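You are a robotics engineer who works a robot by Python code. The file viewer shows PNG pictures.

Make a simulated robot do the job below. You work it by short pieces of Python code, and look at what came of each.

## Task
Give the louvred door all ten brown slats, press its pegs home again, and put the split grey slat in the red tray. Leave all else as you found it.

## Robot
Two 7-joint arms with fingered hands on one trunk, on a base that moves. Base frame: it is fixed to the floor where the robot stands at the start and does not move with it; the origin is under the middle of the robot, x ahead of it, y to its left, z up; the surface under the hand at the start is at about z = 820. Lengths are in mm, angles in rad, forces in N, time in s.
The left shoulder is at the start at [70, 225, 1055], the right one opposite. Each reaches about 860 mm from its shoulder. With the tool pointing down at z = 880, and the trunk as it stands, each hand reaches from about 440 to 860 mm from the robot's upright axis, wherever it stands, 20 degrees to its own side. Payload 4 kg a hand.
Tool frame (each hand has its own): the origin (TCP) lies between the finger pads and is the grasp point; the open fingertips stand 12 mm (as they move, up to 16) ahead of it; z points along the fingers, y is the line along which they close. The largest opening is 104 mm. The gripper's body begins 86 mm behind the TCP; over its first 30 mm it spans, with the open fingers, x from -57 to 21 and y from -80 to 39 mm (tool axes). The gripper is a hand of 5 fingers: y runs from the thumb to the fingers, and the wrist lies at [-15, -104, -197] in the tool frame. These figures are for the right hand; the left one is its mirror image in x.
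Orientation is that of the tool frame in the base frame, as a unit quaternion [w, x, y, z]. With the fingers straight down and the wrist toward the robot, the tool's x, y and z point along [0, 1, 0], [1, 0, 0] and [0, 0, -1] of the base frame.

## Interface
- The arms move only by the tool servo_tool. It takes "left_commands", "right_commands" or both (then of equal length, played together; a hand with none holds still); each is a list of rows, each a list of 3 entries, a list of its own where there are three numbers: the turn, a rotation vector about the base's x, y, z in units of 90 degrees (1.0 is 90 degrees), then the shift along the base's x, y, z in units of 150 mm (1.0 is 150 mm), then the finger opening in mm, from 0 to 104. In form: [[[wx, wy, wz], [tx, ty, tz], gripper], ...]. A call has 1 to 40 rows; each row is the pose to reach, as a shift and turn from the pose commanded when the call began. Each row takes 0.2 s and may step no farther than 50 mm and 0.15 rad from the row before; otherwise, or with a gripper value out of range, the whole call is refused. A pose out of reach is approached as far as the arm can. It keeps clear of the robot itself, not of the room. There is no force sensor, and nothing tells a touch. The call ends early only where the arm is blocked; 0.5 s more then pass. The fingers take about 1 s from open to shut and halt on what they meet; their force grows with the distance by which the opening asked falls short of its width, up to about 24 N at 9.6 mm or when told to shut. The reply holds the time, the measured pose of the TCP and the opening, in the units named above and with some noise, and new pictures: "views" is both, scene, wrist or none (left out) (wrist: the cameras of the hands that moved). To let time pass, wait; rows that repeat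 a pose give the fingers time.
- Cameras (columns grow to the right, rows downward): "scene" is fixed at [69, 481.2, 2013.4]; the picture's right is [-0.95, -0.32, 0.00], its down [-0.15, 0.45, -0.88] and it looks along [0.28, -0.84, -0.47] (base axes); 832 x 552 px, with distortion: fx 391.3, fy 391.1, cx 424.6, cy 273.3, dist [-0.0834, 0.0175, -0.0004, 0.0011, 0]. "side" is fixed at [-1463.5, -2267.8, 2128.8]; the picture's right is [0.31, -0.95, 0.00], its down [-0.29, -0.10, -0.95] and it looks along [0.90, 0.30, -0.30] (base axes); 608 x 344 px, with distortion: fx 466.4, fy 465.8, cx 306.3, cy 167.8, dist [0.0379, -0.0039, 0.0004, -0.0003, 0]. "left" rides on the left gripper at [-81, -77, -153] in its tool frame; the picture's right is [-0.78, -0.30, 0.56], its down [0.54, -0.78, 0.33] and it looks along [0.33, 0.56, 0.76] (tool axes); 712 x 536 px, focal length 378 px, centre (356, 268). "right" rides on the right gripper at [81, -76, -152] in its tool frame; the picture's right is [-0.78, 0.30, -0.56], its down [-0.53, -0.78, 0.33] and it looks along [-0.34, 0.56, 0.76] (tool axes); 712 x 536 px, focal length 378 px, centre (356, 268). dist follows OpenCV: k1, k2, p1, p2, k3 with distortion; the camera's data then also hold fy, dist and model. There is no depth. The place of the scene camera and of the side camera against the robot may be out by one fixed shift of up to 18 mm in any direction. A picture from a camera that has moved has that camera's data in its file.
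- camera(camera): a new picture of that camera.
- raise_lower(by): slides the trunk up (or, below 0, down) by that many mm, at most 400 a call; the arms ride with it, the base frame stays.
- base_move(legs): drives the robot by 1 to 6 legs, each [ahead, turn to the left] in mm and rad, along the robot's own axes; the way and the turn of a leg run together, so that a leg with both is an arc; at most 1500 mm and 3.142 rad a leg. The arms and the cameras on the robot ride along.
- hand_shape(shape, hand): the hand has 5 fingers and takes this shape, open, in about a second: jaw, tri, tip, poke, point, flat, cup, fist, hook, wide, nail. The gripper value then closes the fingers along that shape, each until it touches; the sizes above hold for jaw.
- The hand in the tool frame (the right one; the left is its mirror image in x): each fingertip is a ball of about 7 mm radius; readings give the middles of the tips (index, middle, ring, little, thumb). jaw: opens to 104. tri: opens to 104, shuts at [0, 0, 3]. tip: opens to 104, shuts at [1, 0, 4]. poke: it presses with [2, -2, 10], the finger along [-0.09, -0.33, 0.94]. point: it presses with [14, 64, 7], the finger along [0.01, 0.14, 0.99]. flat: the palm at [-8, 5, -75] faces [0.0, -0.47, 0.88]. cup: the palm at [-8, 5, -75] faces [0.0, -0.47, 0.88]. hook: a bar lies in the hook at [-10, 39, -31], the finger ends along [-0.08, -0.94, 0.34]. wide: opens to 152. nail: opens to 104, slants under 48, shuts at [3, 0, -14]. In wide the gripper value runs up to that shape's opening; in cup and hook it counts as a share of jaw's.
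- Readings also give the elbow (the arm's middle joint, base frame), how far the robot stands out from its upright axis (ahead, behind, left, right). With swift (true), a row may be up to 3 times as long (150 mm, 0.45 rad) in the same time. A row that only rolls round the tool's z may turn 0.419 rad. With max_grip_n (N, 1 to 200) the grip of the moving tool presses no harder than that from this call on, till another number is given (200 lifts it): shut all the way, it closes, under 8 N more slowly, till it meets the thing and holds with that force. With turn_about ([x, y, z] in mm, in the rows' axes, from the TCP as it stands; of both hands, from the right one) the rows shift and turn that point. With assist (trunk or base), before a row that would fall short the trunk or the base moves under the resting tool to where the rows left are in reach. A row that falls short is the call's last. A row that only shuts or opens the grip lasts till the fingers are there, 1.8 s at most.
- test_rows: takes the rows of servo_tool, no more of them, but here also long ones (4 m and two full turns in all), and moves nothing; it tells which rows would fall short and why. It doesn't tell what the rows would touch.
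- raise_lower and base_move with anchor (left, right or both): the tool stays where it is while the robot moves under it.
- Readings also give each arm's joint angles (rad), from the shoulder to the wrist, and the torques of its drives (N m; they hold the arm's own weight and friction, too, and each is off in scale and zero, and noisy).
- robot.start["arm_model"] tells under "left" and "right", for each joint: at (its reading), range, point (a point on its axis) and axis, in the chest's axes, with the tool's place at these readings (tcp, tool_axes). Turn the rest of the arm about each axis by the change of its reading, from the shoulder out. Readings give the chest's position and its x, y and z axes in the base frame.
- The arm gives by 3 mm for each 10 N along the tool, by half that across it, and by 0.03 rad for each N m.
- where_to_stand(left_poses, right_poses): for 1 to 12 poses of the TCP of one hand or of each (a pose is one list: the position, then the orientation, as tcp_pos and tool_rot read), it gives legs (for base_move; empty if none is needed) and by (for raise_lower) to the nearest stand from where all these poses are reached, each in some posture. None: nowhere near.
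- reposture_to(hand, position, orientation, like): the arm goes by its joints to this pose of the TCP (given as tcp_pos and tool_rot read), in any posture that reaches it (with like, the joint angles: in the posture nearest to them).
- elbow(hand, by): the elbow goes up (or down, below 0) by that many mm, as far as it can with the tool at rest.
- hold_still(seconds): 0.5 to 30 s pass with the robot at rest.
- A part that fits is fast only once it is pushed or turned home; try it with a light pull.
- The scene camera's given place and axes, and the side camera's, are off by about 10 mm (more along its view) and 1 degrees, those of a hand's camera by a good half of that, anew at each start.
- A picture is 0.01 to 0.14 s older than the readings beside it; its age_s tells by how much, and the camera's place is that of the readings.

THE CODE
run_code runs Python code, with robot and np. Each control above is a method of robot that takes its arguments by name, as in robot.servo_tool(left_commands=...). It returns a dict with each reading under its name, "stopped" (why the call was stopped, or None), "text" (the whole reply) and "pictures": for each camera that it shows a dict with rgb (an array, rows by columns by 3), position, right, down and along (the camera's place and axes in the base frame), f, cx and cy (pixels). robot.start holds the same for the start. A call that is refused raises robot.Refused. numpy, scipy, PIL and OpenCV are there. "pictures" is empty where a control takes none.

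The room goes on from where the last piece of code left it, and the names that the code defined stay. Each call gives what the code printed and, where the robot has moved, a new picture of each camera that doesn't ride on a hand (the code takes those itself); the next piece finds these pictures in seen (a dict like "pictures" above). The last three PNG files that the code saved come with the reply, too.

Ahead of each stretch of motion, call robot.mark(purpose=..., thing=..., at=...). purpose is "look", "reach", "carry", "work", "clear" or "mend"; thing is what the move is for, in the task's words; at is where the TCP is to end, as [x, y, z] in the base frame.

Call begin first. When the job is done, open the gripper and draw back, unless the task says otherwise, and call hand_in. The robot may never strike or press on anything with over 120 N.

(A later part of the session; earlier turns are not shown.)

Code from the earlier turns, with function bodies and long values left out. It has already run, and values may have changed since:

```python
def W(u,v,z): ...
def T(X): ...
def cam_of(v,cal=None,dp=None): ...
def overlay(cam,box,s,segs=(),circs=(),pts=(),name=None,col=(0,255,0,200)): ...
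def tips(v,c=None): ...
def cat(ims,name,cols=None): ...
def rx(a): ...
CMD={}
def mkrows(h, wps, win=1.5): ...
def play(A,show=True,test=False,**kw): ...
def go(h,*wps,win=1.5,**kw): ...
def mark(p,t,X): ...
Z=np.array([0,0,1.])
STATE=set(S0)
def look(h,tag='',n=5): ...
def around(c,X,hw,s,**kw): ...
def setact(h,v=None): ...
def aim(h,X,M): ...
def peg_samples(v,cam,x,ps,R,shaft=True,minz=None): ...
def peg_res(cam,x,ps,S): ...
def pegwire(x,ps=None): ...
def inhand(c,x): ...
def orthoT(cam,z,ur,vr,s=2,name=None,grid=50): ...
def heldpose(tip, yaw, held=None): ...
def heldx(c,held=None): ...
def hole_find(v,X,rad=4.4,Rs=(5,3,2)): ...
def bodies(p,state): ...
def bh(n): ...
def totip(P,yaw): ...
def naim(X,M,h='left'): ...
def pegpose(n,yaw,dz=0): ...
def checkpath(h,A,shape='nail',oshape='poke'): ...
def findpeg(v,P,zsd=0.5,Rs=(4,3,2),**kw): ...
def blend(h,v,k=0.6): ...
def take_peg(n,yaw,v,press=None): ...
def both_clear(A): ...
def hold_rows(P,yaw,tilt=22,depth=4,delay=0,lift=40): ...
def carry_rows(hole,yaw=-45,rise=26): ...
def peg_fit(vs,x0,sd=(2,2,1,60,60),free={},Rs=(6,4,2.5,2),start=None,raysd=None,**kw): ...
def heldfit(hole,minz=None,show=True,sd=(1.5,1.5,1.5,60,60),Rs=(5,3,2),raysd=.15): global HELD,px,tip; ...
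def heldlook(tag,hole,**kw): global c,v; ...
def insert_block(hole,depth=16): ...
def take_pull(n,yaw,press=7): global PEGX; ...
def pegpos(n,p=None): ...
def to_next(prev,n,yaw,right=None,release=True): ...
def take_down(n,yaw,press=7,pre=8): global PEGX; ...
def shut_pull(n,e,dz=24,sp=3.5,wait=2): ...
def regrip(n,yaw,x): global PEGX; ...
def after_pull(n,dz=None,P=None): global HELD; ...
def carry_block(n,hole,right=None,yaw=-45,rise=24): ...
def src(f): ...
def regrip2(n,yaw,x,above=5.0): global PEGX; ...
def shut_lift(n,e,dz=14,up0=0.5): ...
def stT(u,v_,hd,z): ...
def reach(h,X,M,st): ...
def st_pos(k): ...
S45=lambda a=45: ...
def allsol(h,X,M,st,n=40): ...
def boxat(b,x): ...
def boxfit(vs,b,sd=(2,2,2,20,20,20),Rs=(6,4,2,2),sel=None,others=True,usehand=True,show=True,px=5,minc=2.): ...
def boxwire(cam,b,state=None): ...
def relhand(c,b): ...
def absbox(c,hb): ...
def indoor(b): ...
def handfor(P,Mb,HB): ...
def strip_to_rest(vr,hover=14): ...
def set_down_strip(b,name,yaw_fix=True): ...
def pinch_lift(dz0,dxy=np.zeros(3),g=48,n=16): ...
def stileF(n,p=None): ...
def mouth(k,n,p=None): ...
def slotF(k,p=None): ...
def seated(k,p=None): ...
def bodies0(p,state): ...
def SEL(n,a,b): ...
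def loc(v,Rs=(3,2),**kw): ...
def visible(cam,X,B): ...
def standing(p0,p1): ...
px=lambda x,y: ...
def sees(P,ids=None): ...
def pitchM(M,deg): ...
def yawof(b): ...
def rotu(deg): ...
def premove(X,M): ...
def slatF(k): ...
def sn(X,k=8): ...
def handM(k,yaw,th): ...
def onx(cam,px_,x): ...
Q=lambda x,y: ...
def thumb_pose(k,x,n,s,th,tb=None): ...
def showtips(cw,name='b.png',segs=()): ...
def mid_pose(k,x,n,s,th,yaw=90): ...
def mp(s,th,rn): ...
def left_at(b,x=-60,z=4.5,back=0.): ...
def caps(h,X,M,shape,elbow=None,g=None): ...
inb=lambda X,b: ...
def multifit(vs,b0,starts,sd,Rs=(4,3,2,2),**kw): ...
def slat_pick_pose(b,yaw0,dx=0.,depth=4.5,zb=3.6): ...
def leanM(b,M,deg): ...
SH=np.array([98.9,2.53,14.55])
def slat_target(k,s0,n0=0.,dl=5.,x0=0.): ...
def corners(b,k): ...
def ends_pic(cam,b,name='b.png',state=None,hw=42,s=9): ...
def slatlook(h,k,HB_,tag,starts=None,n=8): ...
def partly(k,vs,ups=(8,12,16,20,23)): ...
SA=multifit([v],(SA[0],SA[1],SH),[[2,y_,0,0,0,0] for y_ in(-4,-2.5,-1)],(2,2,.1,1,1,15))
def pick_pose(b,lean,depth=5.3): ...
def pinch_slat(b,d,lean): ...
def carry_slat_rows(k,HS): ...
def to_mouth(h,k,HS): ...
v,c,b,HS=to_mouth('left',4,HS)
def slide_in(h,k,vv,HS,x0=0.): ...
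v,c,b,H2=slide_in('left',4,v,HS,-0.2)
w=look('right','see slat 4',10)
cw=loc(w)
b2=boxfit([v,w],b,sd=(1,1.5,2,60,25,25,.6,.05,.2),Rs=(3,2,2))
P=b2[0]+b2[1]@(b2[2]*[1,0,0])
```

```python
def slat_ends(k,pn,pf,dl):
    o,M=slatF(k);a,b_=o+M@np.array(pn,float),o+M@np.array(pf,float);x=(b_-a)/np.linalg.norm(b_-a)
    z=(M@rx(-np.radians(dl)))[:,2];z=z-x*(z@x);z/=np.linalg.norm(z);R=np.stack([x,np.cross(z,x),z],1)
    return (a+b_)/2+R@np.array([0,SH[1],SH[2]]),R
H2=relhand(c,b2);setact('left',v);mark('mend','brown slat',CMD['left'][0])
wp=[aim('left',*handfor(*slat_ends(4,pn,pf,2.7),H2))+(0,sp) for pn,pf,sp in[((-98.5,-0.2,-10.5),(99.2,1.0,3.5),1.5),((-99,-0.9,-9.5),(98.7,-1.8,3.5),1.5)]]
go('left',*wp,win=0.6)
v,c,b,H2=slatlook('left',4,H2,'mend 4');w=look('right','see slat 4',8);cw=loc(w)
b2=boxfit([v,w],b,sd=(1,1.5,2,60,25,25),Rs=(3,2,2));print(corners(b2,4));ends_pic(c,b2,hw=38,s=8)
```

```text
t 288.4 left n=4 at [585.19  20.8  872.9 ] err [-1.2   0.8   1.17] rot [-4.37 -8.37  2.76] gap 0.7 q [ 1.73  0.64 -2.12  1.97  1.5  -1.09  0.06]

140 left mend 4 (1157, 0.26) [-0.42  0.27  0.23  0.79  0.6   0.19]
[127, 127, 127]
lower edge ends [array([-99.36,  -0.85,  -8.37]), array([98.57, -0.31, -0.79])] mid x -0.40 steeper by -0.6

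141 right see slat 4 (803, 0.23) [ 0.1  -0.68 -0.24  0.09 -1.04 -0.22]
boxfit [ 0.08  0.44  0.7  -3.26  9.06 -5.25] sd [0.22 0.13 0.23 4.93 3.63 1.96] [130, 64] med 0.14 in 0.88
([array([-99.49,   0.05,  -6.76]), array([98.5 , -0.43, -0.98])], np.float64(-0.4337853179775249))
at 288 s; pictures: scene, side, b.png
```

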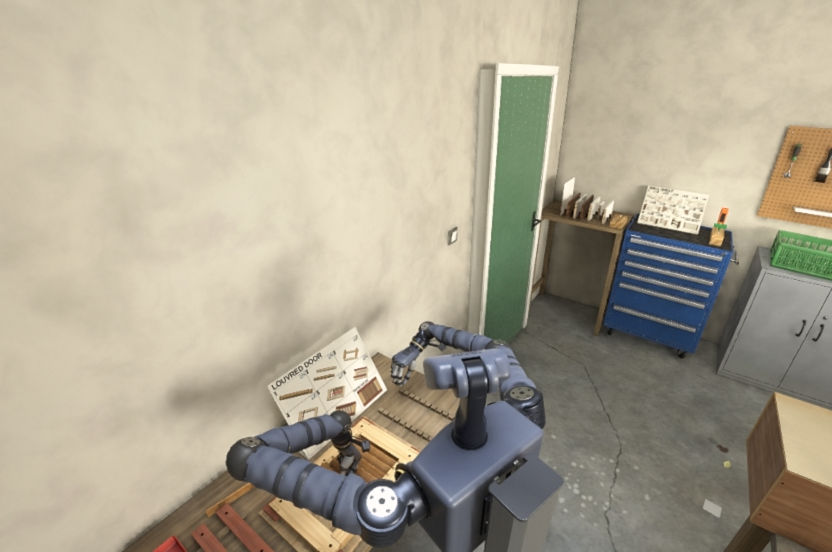

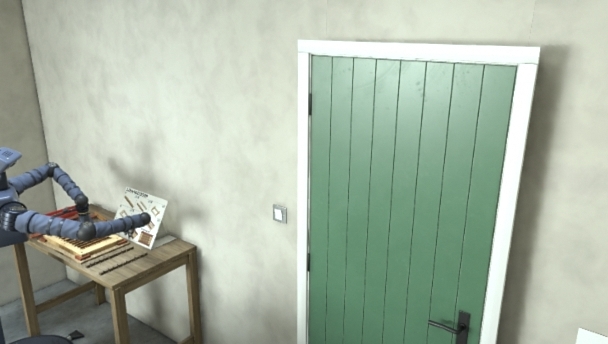

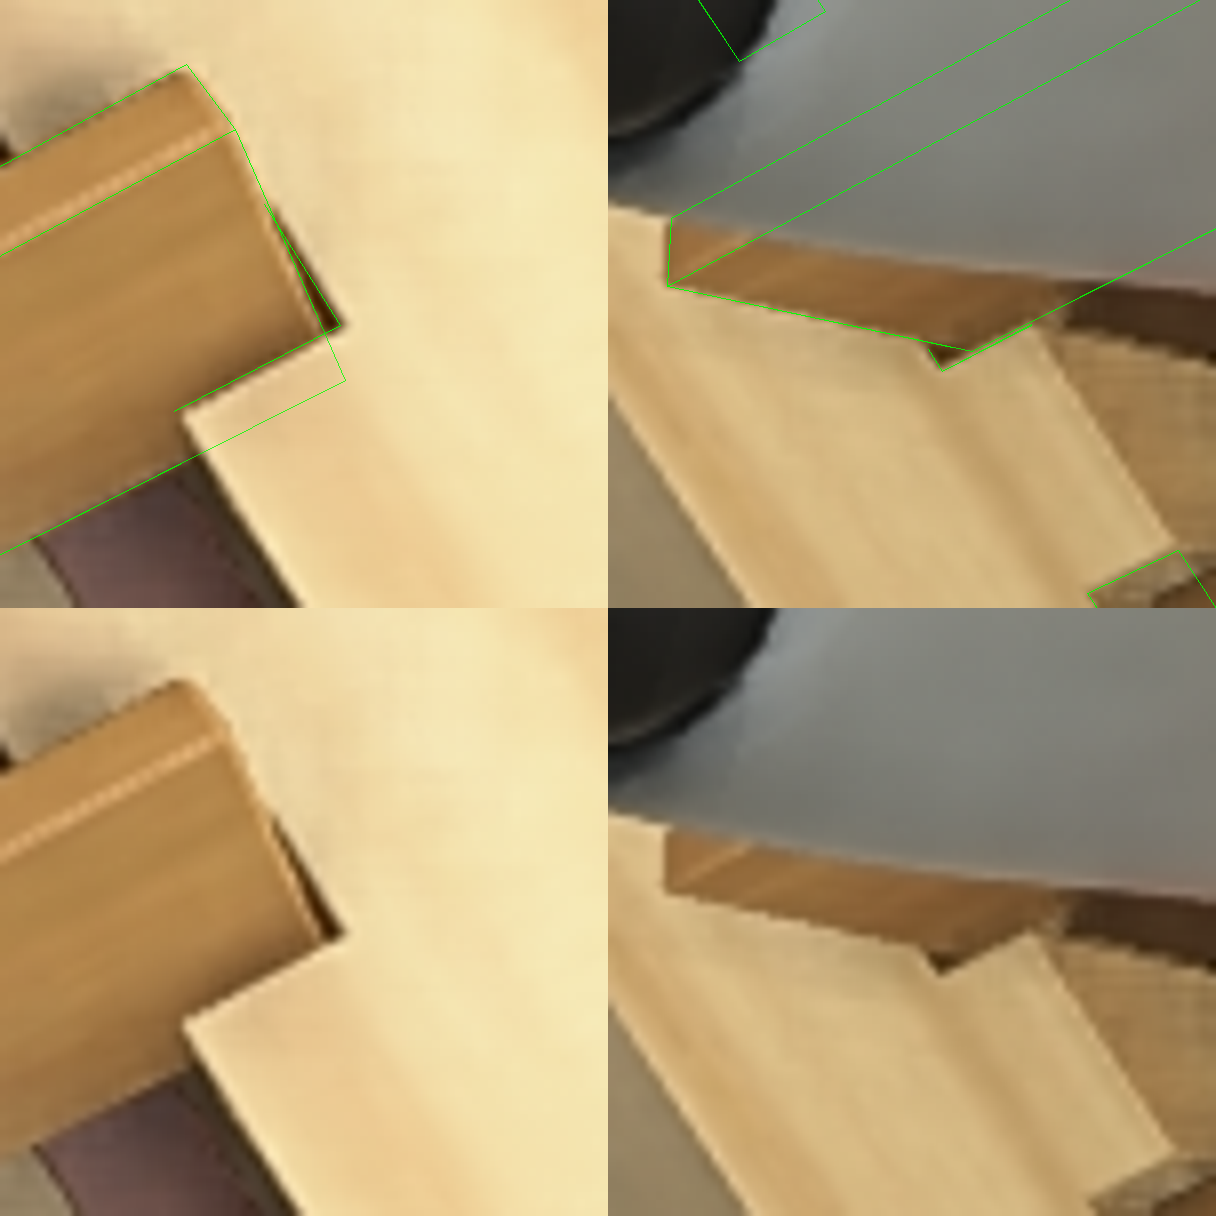

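```python
H2=relhand(c,b2);setact('left',v);mark('work','brown slat',CMD['left'][0])
wp=[aim('left',*handfor(*slat_ends(4,pn,pf,dl),H2))+(0,sp) for pn,pf,dl,sp in[((-99.3,-0.2,-7.2),(98.5,-0.6,-4.5),0,1.2),((-99.1,-0.2,-7.8),(98.7,-0.4,-8.3),0.8,1.2)]]
go('left',*wp,win=0.6)
v,c,b,H2=slatlook('left',4,H2,'in 4');ends_pic(c,b,hw=38,s=8)
```

```text
t 289.7 left n=5 at [586.64  23.23 872.  ] err [-0.88 -0.01  2.89] rot [-3.96 -0.52 -4.82] gap 1.0 q [ 1.72  0.67 -2.11  1.96  1.53 -1.08  0.02]

142 left in 4 (1145, 0.27) [-0.58 -0.78  0.19  0.16 -0.01  0.12]
[128, 128, 129]
lower edge ends [array([-100.24,   -0.6 ,   -5.08]), array([97.83,  0.07, -6.67])] mid x -1.21 steeper by 2.1
at 290 s; pictures: scene, side, b.png
```

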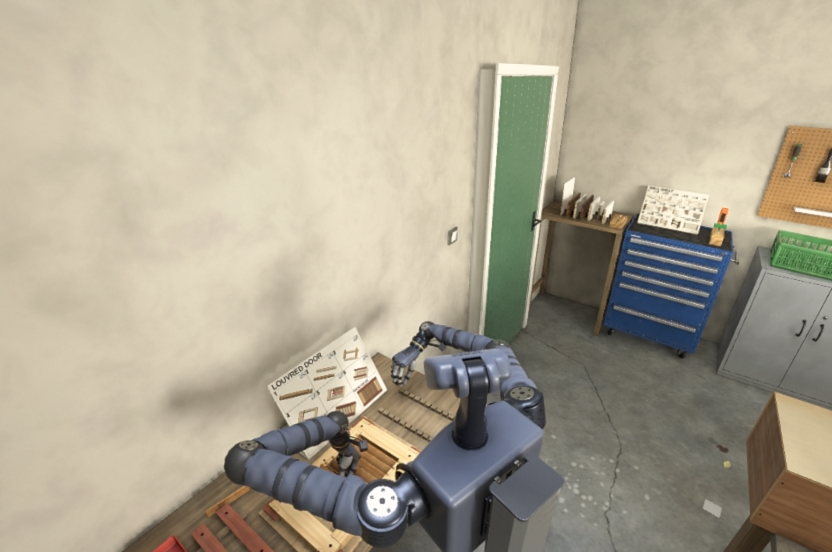

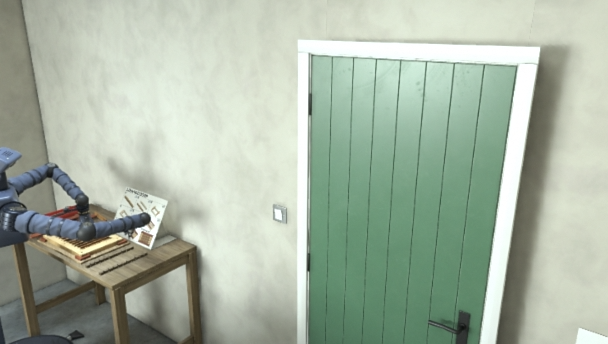

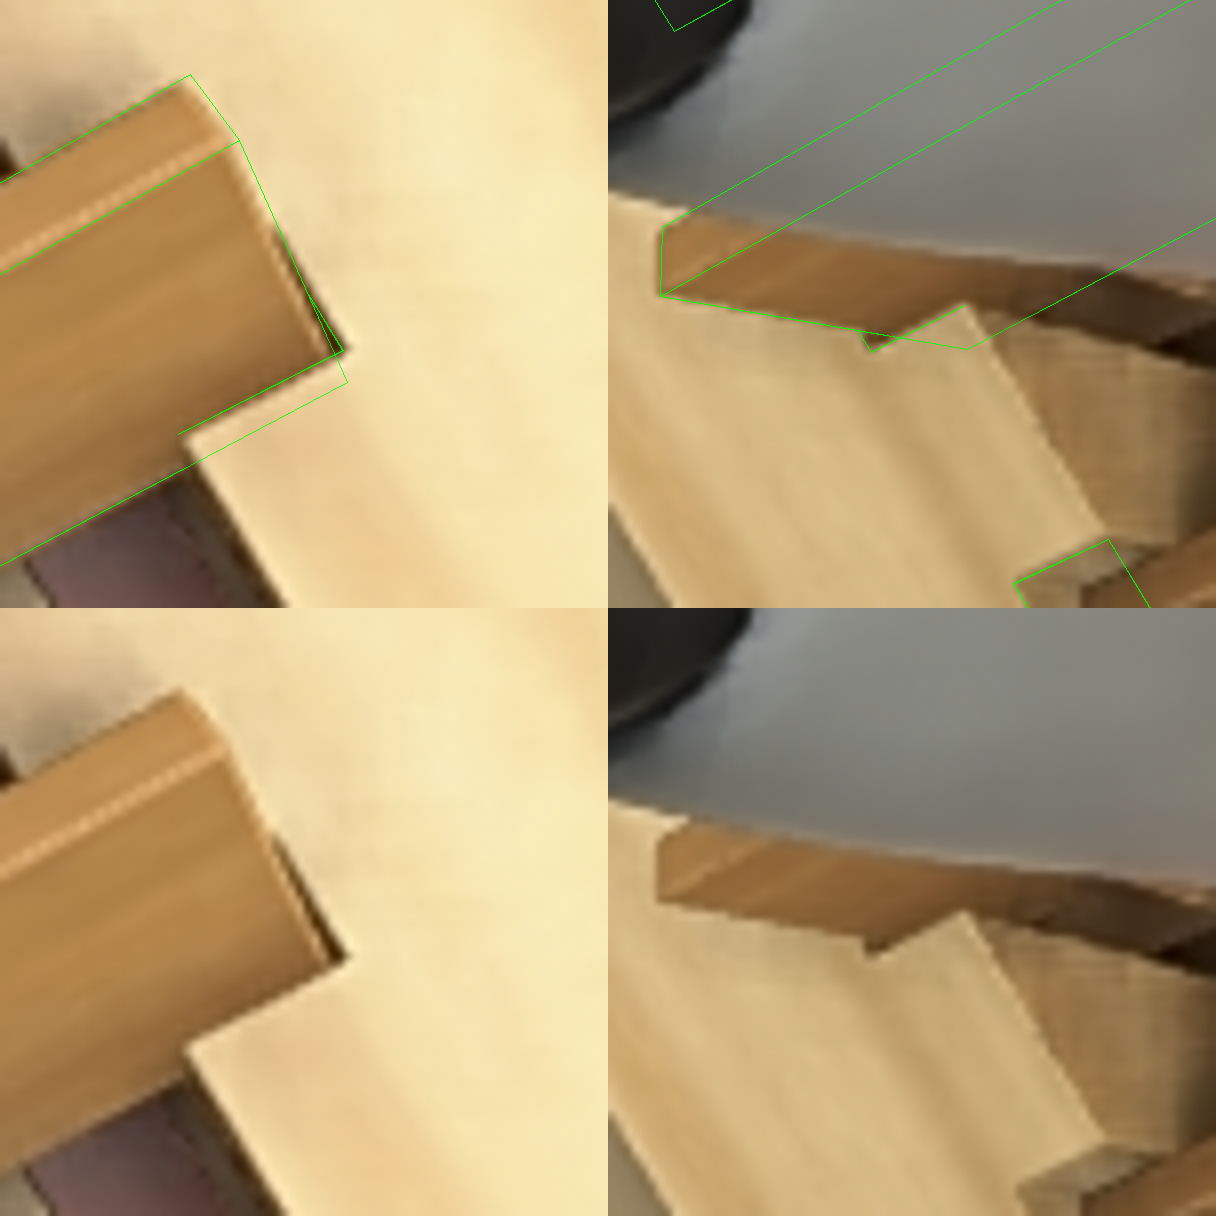

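```python
def release_slat(h,k):
    o,M=slatF(k);n_,s_=M[:,1],M[:,2];mark('clear','brown slat',CMD[h][0]+s_*20)
    play({h:np.array([np.r_[0,0,0,n_*0.7+s_*0.5,8],np.r_[0,0,0,n_*1.2+s_*1.5,13],np.r_[0,0,0,n_*1.0+s_*5,13],np.r_[0,0,0,n_*1.0+s_*12,14],np.r_[0,0,0,n_*2.5+s_*20,15]])})
    vv=look(h,'slat %d free'%k,6);cam=loc(vv)
    overlay(cam,(190,150,650,480),2.8,boxwire(cam,seated(k),STATE),name='b.png');return vv,cam
v,c=release_slat('left',4)
```

```text
t 291.8 left n=5 at [585.1  12.2 885.4] err [-2.44  1.04  0.16] rot [-2.14  0.48 -0.38] gap 15.7 q [ 1.74  0.65 -2.09  1.96  1.56 -1.11  0.04]

143 left slat 4 free (1184, 0.25) [-0.74 -0.44 -0.25  0.02 -0.21 -0.56]
at 292 s; pictures: scene, side, b.png
```

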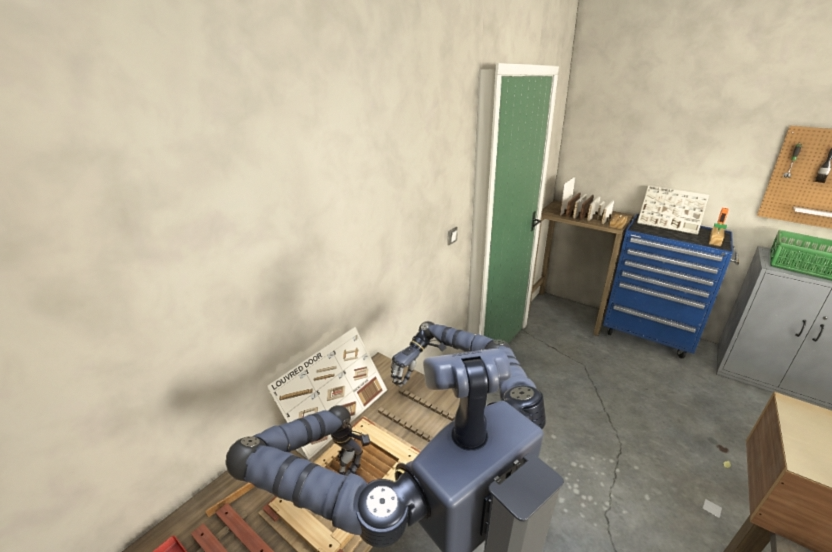

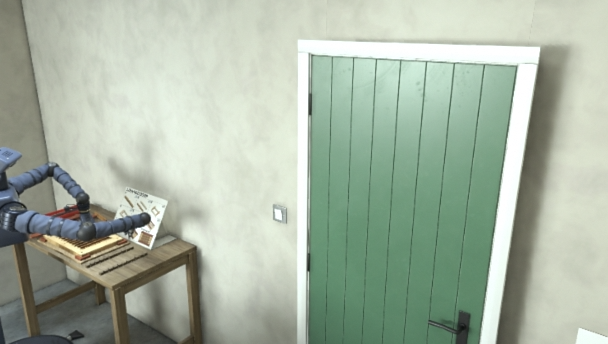

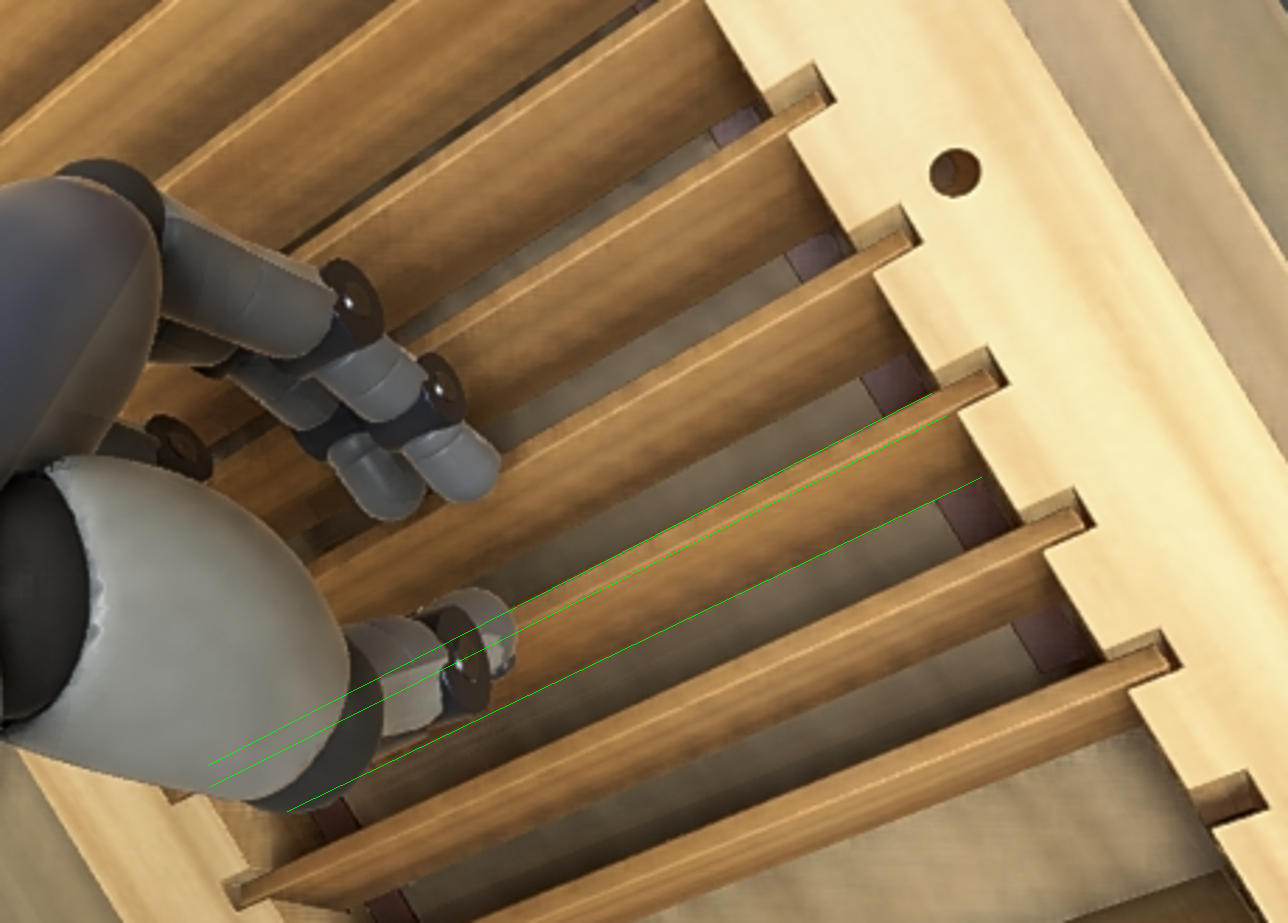

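```python
STATE.add(4)
X,M=naim(*pick_pose(SA,0));mark('reach','brown slat',X);X0=CMD['left'][0]
A={'left':mkrows('left',[(X0*0.92+X*0.08+Z*32,None,18,20),(X+Z*55,M,24,36),(X+Z*28,None,24,14)],2)};r=play(A,test=True)
if 'every row' in r['text']:
    play(A);v=look('left','over A',6);c=loc(v)
    SA=multifit([v],SA,[[0,y_,0,0,0,0] for y_ in(-1,0,1)],(2,2,.1,1,1,15));print(T(SA[0]),[inb(t[0],SA) for t in tips(v)])
    blend('left',v,0.7);X,M=aim('left',*pick_pose(SA,0,5.8))
    go('left',(X+Z*12,M,22,9),(X,None,18,5),win=1);v=look('left','at A',6);c=loc(v)
    b=boxfit([v],SA,sd=(1,2,.3,1,1,15),Rs=(4,2,2));tp=[inb(t[0],b) for t in tips(v)];print(T(b[0]),tp)
    overlay(c,(200,150,712,480),2.2,boxwire(c,b),tips(v),name='b.png')
```

```text
17 rows: every row is in reach
left fingertips at the last pose, as now bent (base frame): [[890.0, -27.0, 872.0], [903.0, -15.0, 871.0], [887.0, 13.0, 932.0], [891.0, 24.0, 938.0], [868.0, -6.0, 873.0]]
t 295.7 left n=17 at [845.86 246.27 873.9 ] err [-1.95  1.77 -1.22] rot [ 7.97 -0.66 -3.77] gap 22.6 q [ 1.61  1.18 -2.05  1.47  1.2  -0.57  0.68]

144 left over A (57, 0.23) [ 0.25  0.45  0.15  0.11 -0.05  0.04]
[63, 117, 117]
[844.78 243.76 834.86] [array([ -5.12, -18.53,  35.65]), array([ 11.17, -19.82,  36.43]), array([28.02,  5.75, 95.62]), array([ 39.89,   6.56, 102.18]), array([ 3.07, 18.52, 36.85])]
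t 297.2 left n=6 at [845.29 242.64 849.3 ] err [-1.48  0.24  2.07] rot [ 2.19 -3.82  0.88] gap 17.8 q [ 1.54  1.15 -2.05  1.44  1.14 -0.52  0.76]

145 left at A (44, 0.24) [-0.05  0.71  0.29  0.1   0.02 -0.06]
boxfit [ 0.26 -0.04 -0.19 -0.37 -0.06 -1.25] sd [0.18 0.14 0.26 0.98 0.99 1.56] [141] med 0.42 in 0.79
[844.86 244.01 834.66] [array([ -9.16, -16.94,  10.03]), array([  7.44, -17.36,  10.19]), array([24.5 ,  6.24, 69.7 ]), array([35.71,  7.3 , 76.36]), array([-1.12, 15.9 , 10.65])]
at 297 s; pictures: scene, side, b.png
```

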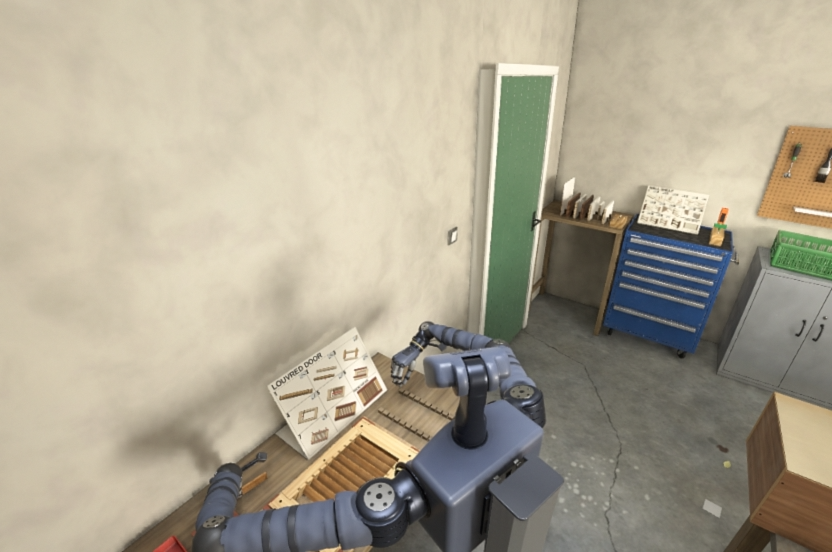

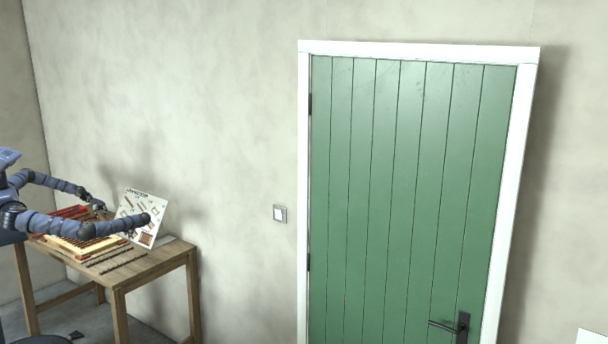

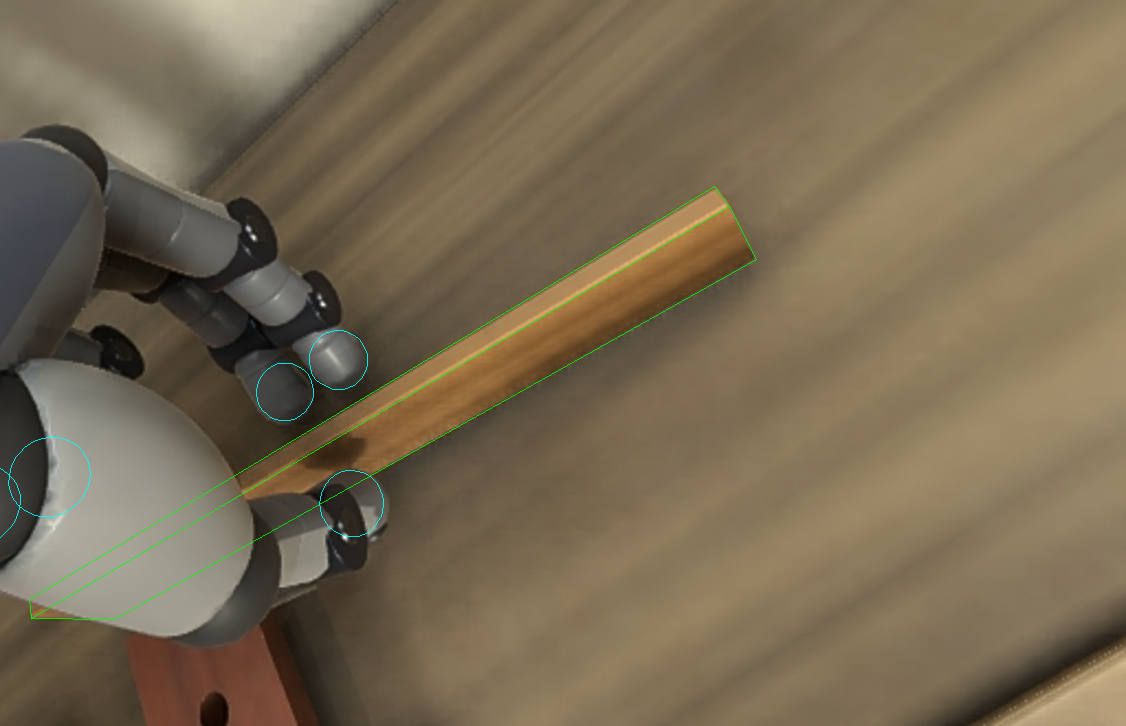

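```python
def pinch_slat(b,d,k):
    mark('carry','brown slat',st_pos(k))
    play({'left':np.array([np.r_[0,0,0,d,12]])},show=False);r=play({'left':np.zeros((1,7))},max_grip_n=10);print(r['left_fingertips'])
    v_=look('left','slat held',6);cam=cam_of(v_)
    b=multifit([v_],b,[[0,0,0,a,0,z_] for a in(-60,0,60) for z_ in(-35,-12,12,35)],(1,2,1,80,20,30),Rs=(5,3,2,2))
    overlay(cam,(200,150,712,480),1.8,boxwire(cam,b),name='a.png')
    H_=relhand(cam,b);print(H_);return H_
HS=pinch_slat(b,-Z*0.9,1)
A={'left':carry_slat_rows(1,HS)};r=play(A,test=True)
if 'every row' in r['text'] and abs(HS[0][2]-13)<3 and abs(HS[0][1])<3.5:
    play(A);v,c,b,HS=to_mouth('left',1,HS)
    w=look('right','see slat 1',8);cw=loc(w);b2=boxfit([v,w],b,sd=(1,1.5,2,60,25,25),Rs=(3,2,2));print(corners(b2,1))
```

```text
t 299.0 left n=1 at [846.44 242.99 846.7 ] err [-0.33  0.59  0.37] rot [ 2.19 -3.82  0.88] gap 9.4 q [ 1.54  1.15 -2.05  1.44  1.14 -0.51  0.76]
[[-8.2, 9.6, 3.4], [8.5, 8.3, 3.5], [24.1, -6.3, -63.8], [36.3, -6.8, -70.0], [-0.4, -5.9, 0.0]]
[57, 103, 103, 103, 70, 103, 103, 135, 40, 102, 103, 135]
(array([ 0.26,  0.14, 12.92]), array([[ 1.  , -0.02, -0.  ],
       [-0.02, -0.99,  0.11],
       [-0.01, -0.11, -0.99]]), array([98.9 ,  2.53, 14.55]))
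22 rows: every row is in reach
left fingertips at the last pose, as now bent (base frame): [[580.0, -80.0, 886.0], [596.0, -85.0, 886.0], [606.0, -112.0, 951.0], [615.0, -117.0, 955.0], [591.0, -71.0, 896.0]]
t 303.7 left n=22 at [586.41  98.56 893.7 ] err [-1.21  0.19  0.76] rot [-1.74 -0.74  1.21] gap 8.7 q [ 1.74  0.98 -2.09  2.1   1.49 -1.13 -0.19]

147 left over 1 (1091, 0.29) [-0.66  0.   -0.09  1.34 -0.02  1.17]
[131, 133, 132, 133, 132, 132]
lower edge ends [array([-99.13,   1.16,  15.2 ]), array([98.66,  3.26, 15.53])] mid x -0.24 steeper by 5.9
t 305.0 left n=4 at [586.56 104.56 884.4 ] err [-1.29  1.02 -1.6 ] rot [-8.33 -3.24 -3.78] gap 8.7 q [ 1.72  0.98 -2.09  2.09  1.48 -1.12 -0.2 ]

148 left at mouth 1 (1072, 0.31) [-0.69 -0.76  0.28  1.55  0.2   1.5 ]
[146, 145, 147]
lower edge ends [array([-99.3 ,  -0.24,   5.33]), array([98.5 , -0.05,  6.1 ])] mid x -0.40 steeper by 5.0

149 right see slat 1 (856, 0.23) [ 0.25 -0.35 -0.05  0.03 -1.07 -0.38]
boxfit [ 0.14  0.95  1.64 -8.8  13.33 -8.74] sd [0.18 0.13 0.22 4.22 3.35 1.95] [136, 61] med 0.24 in 0.91
([array([-99.38,   1.7 ,   8.15]), array([98.41, -0.07,  6.46])], np.float64(5.508941765937557))
at 305 s; pictures: scene, side, a.png, b.png
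```

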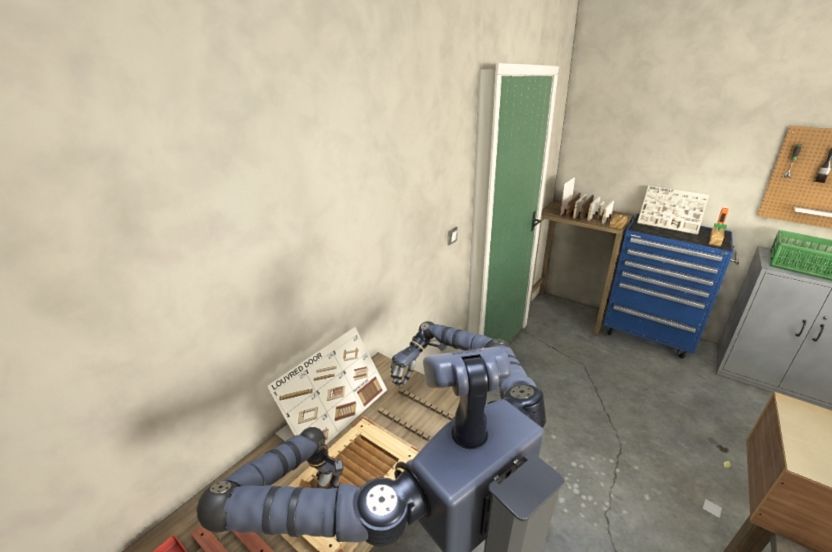

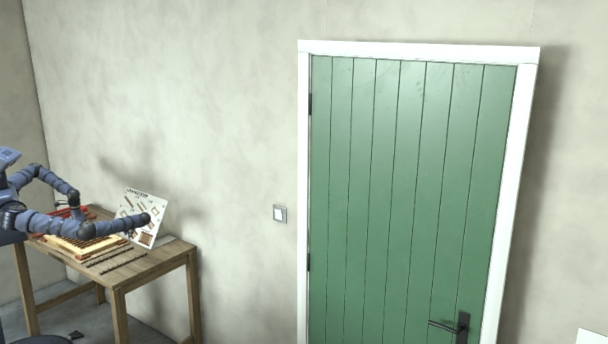

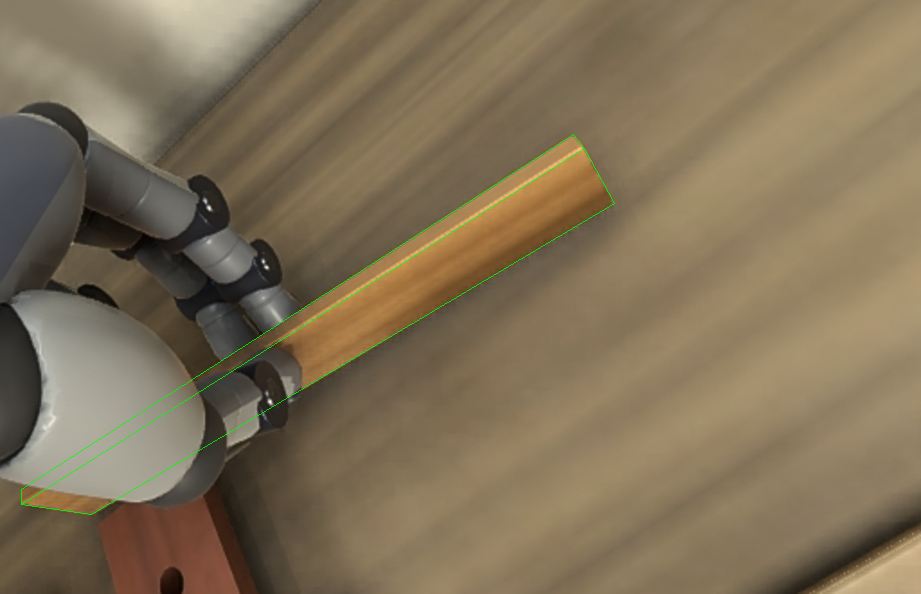

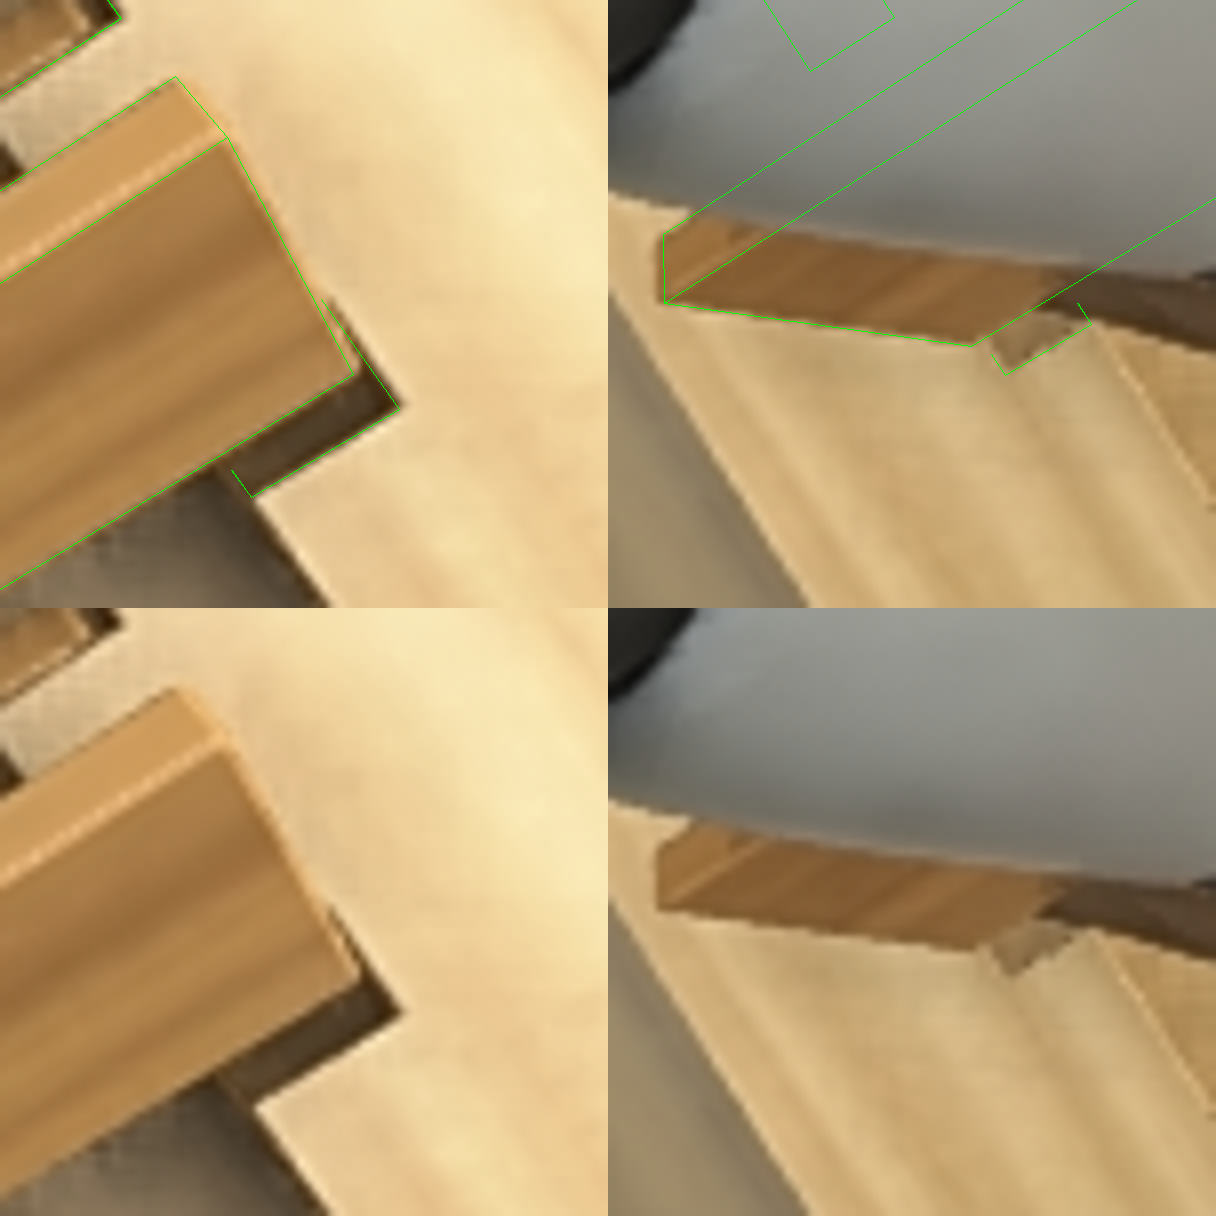

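```python
HS=relhand(c,b2);setact('left',v);mark('work','brown slat',handfor(*slat_target(1,-7,-0.5,3.5,0),HS)[0])
wp=[aim('left',*handfor(*slat_target(1,s_,n_,dl,-0.1),HS))+(0,sp) for s_,n_,dl,sp in[(4.2,-0.9,4.5,1.8),(2.0,-2.0,4.0,1.5),(-1.5,-2.0,3.5,2.),(-7.5,-1.2,2.5,3)]]
go('left',*wp,win=0.8)
v,c,b,H2=slatlook('left',1,HS,'in 1');ends_pic(c,b,hw=38,s=8)
w=look('right','see slat 1',8);cw=loc(w);b2=boxfit([v,w],b,sd=(1,1.5,2,60,25,25),Rs=(3,2,2));print(corners(b2,1))
```

```text
t 307.2 left n=9 at [586.93 111.89 874.1 ] err [-1.    0.77  0.92] rot [-0.6  -0.9   0.42] gap 6.6 q [ 1.7   0.96 -2.11  2.08  1.43 -1.14 -0.17]

150 left in 1 (1068, 0.29) [-1.41 -0.66 -0.19  0.78  0.02  0.52]
[133, 133, 133]
lower edge ends [array([-99.61,  -0.14,  -8.39]), array([98.18, -0.03, -6.3 ])] mid x -0.72 steeper by 1.7

151 right see slat 1 (860, 0.23) [ 0.18 -0.27  0.02 -0.1  -1.25  0.14]
boxfit [ 0.01 -0.03 -0.06 -1.    1.55 -0.81] sd [0.22 0.13 0.23 4.4  3.57 1.98] [127, 70] med 0.18 in 0.84
([array([-99.63,  -0.11,  -8.3 ]), array([98.16, -0.16, -6.5 ])], np.float64(1.7580479064048058))
at 307 s; pictures: scene, side, b.png
```

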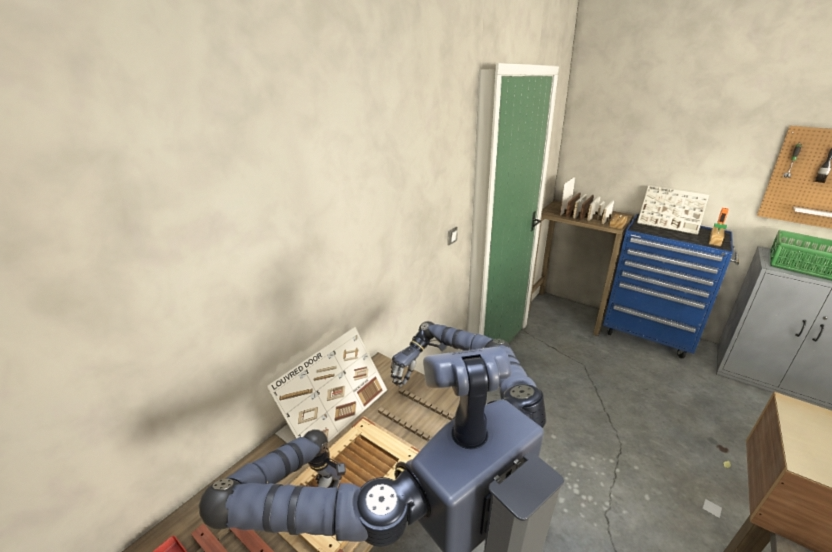

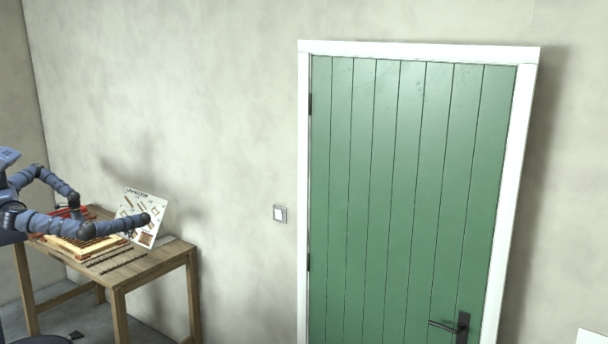

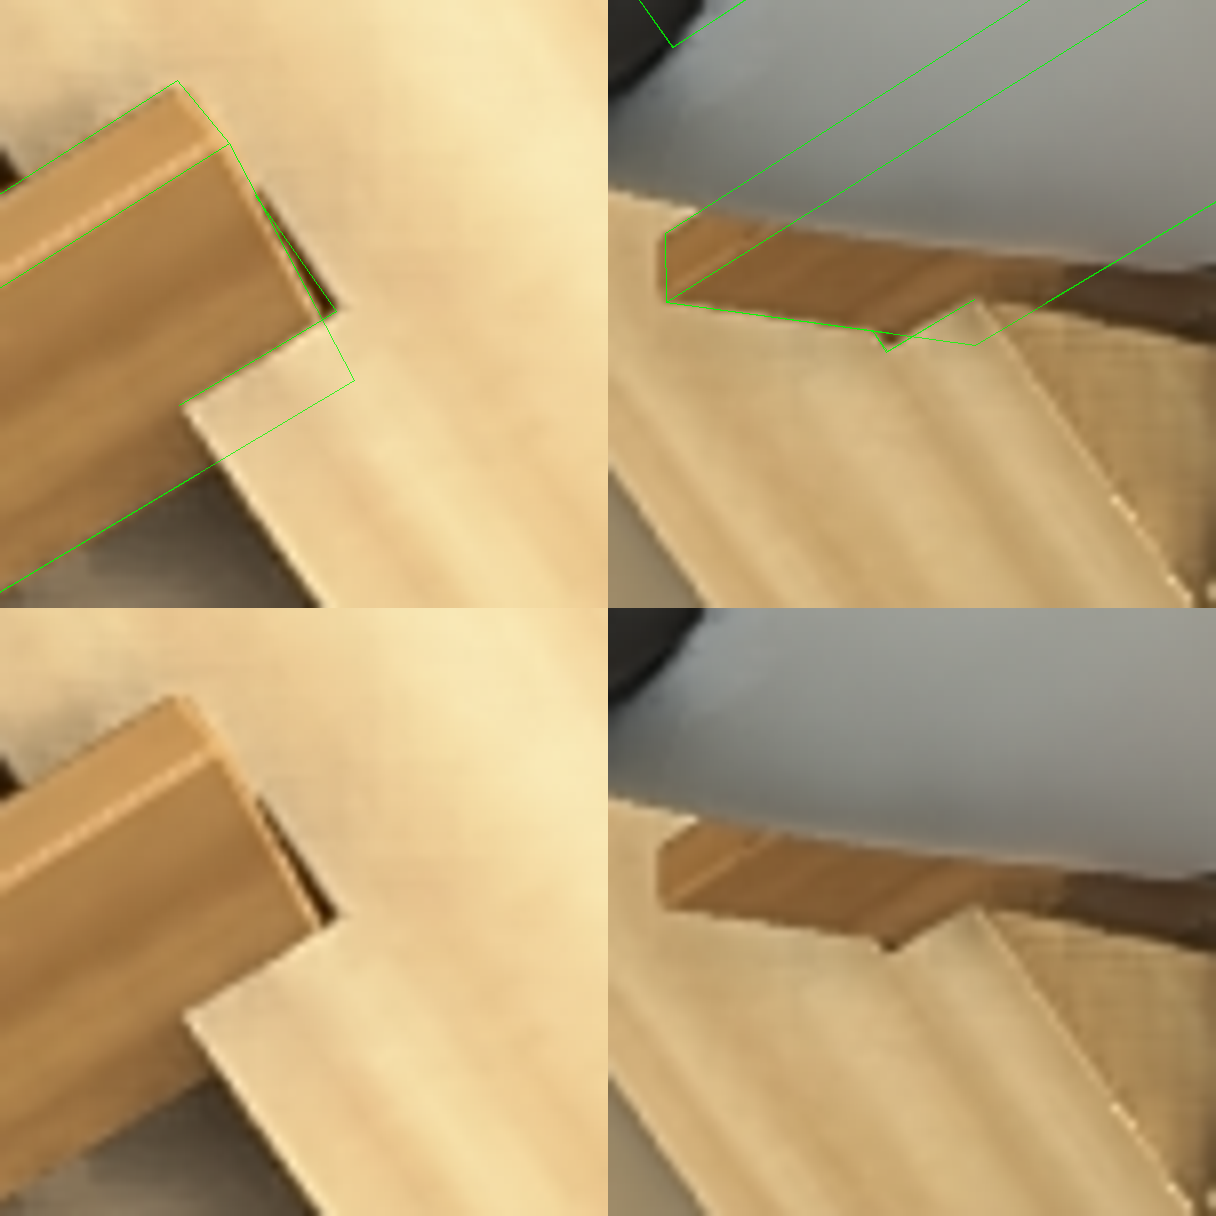

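```python
v,c=release_slat('left',1)
w=look('right','ten slats',8);cw=loc(w);overlay(cw,(130,20,380,280),4,name='a.png')
```

```text
t 308.7 left n=5 at [586.69 101.05 889.7 ] err [-1.26  2.01  0.39] rot [ 0.92  1.86 -0.76] gap 15.2 q [ 1.72  0.93 -2.09  2.09  1.47 -1.18 -0.15]

152 left slat 1 free (1089, 0.27) [-0.49 -0.99 -0.47  0.55 -0.17  1.21]

153 right ten slats (867, 0.23) [-0.08 -0.28 -0.06  0.19 -0.82  0.31]
at 309 s; pictures: scene, side, b.png, a.png
```

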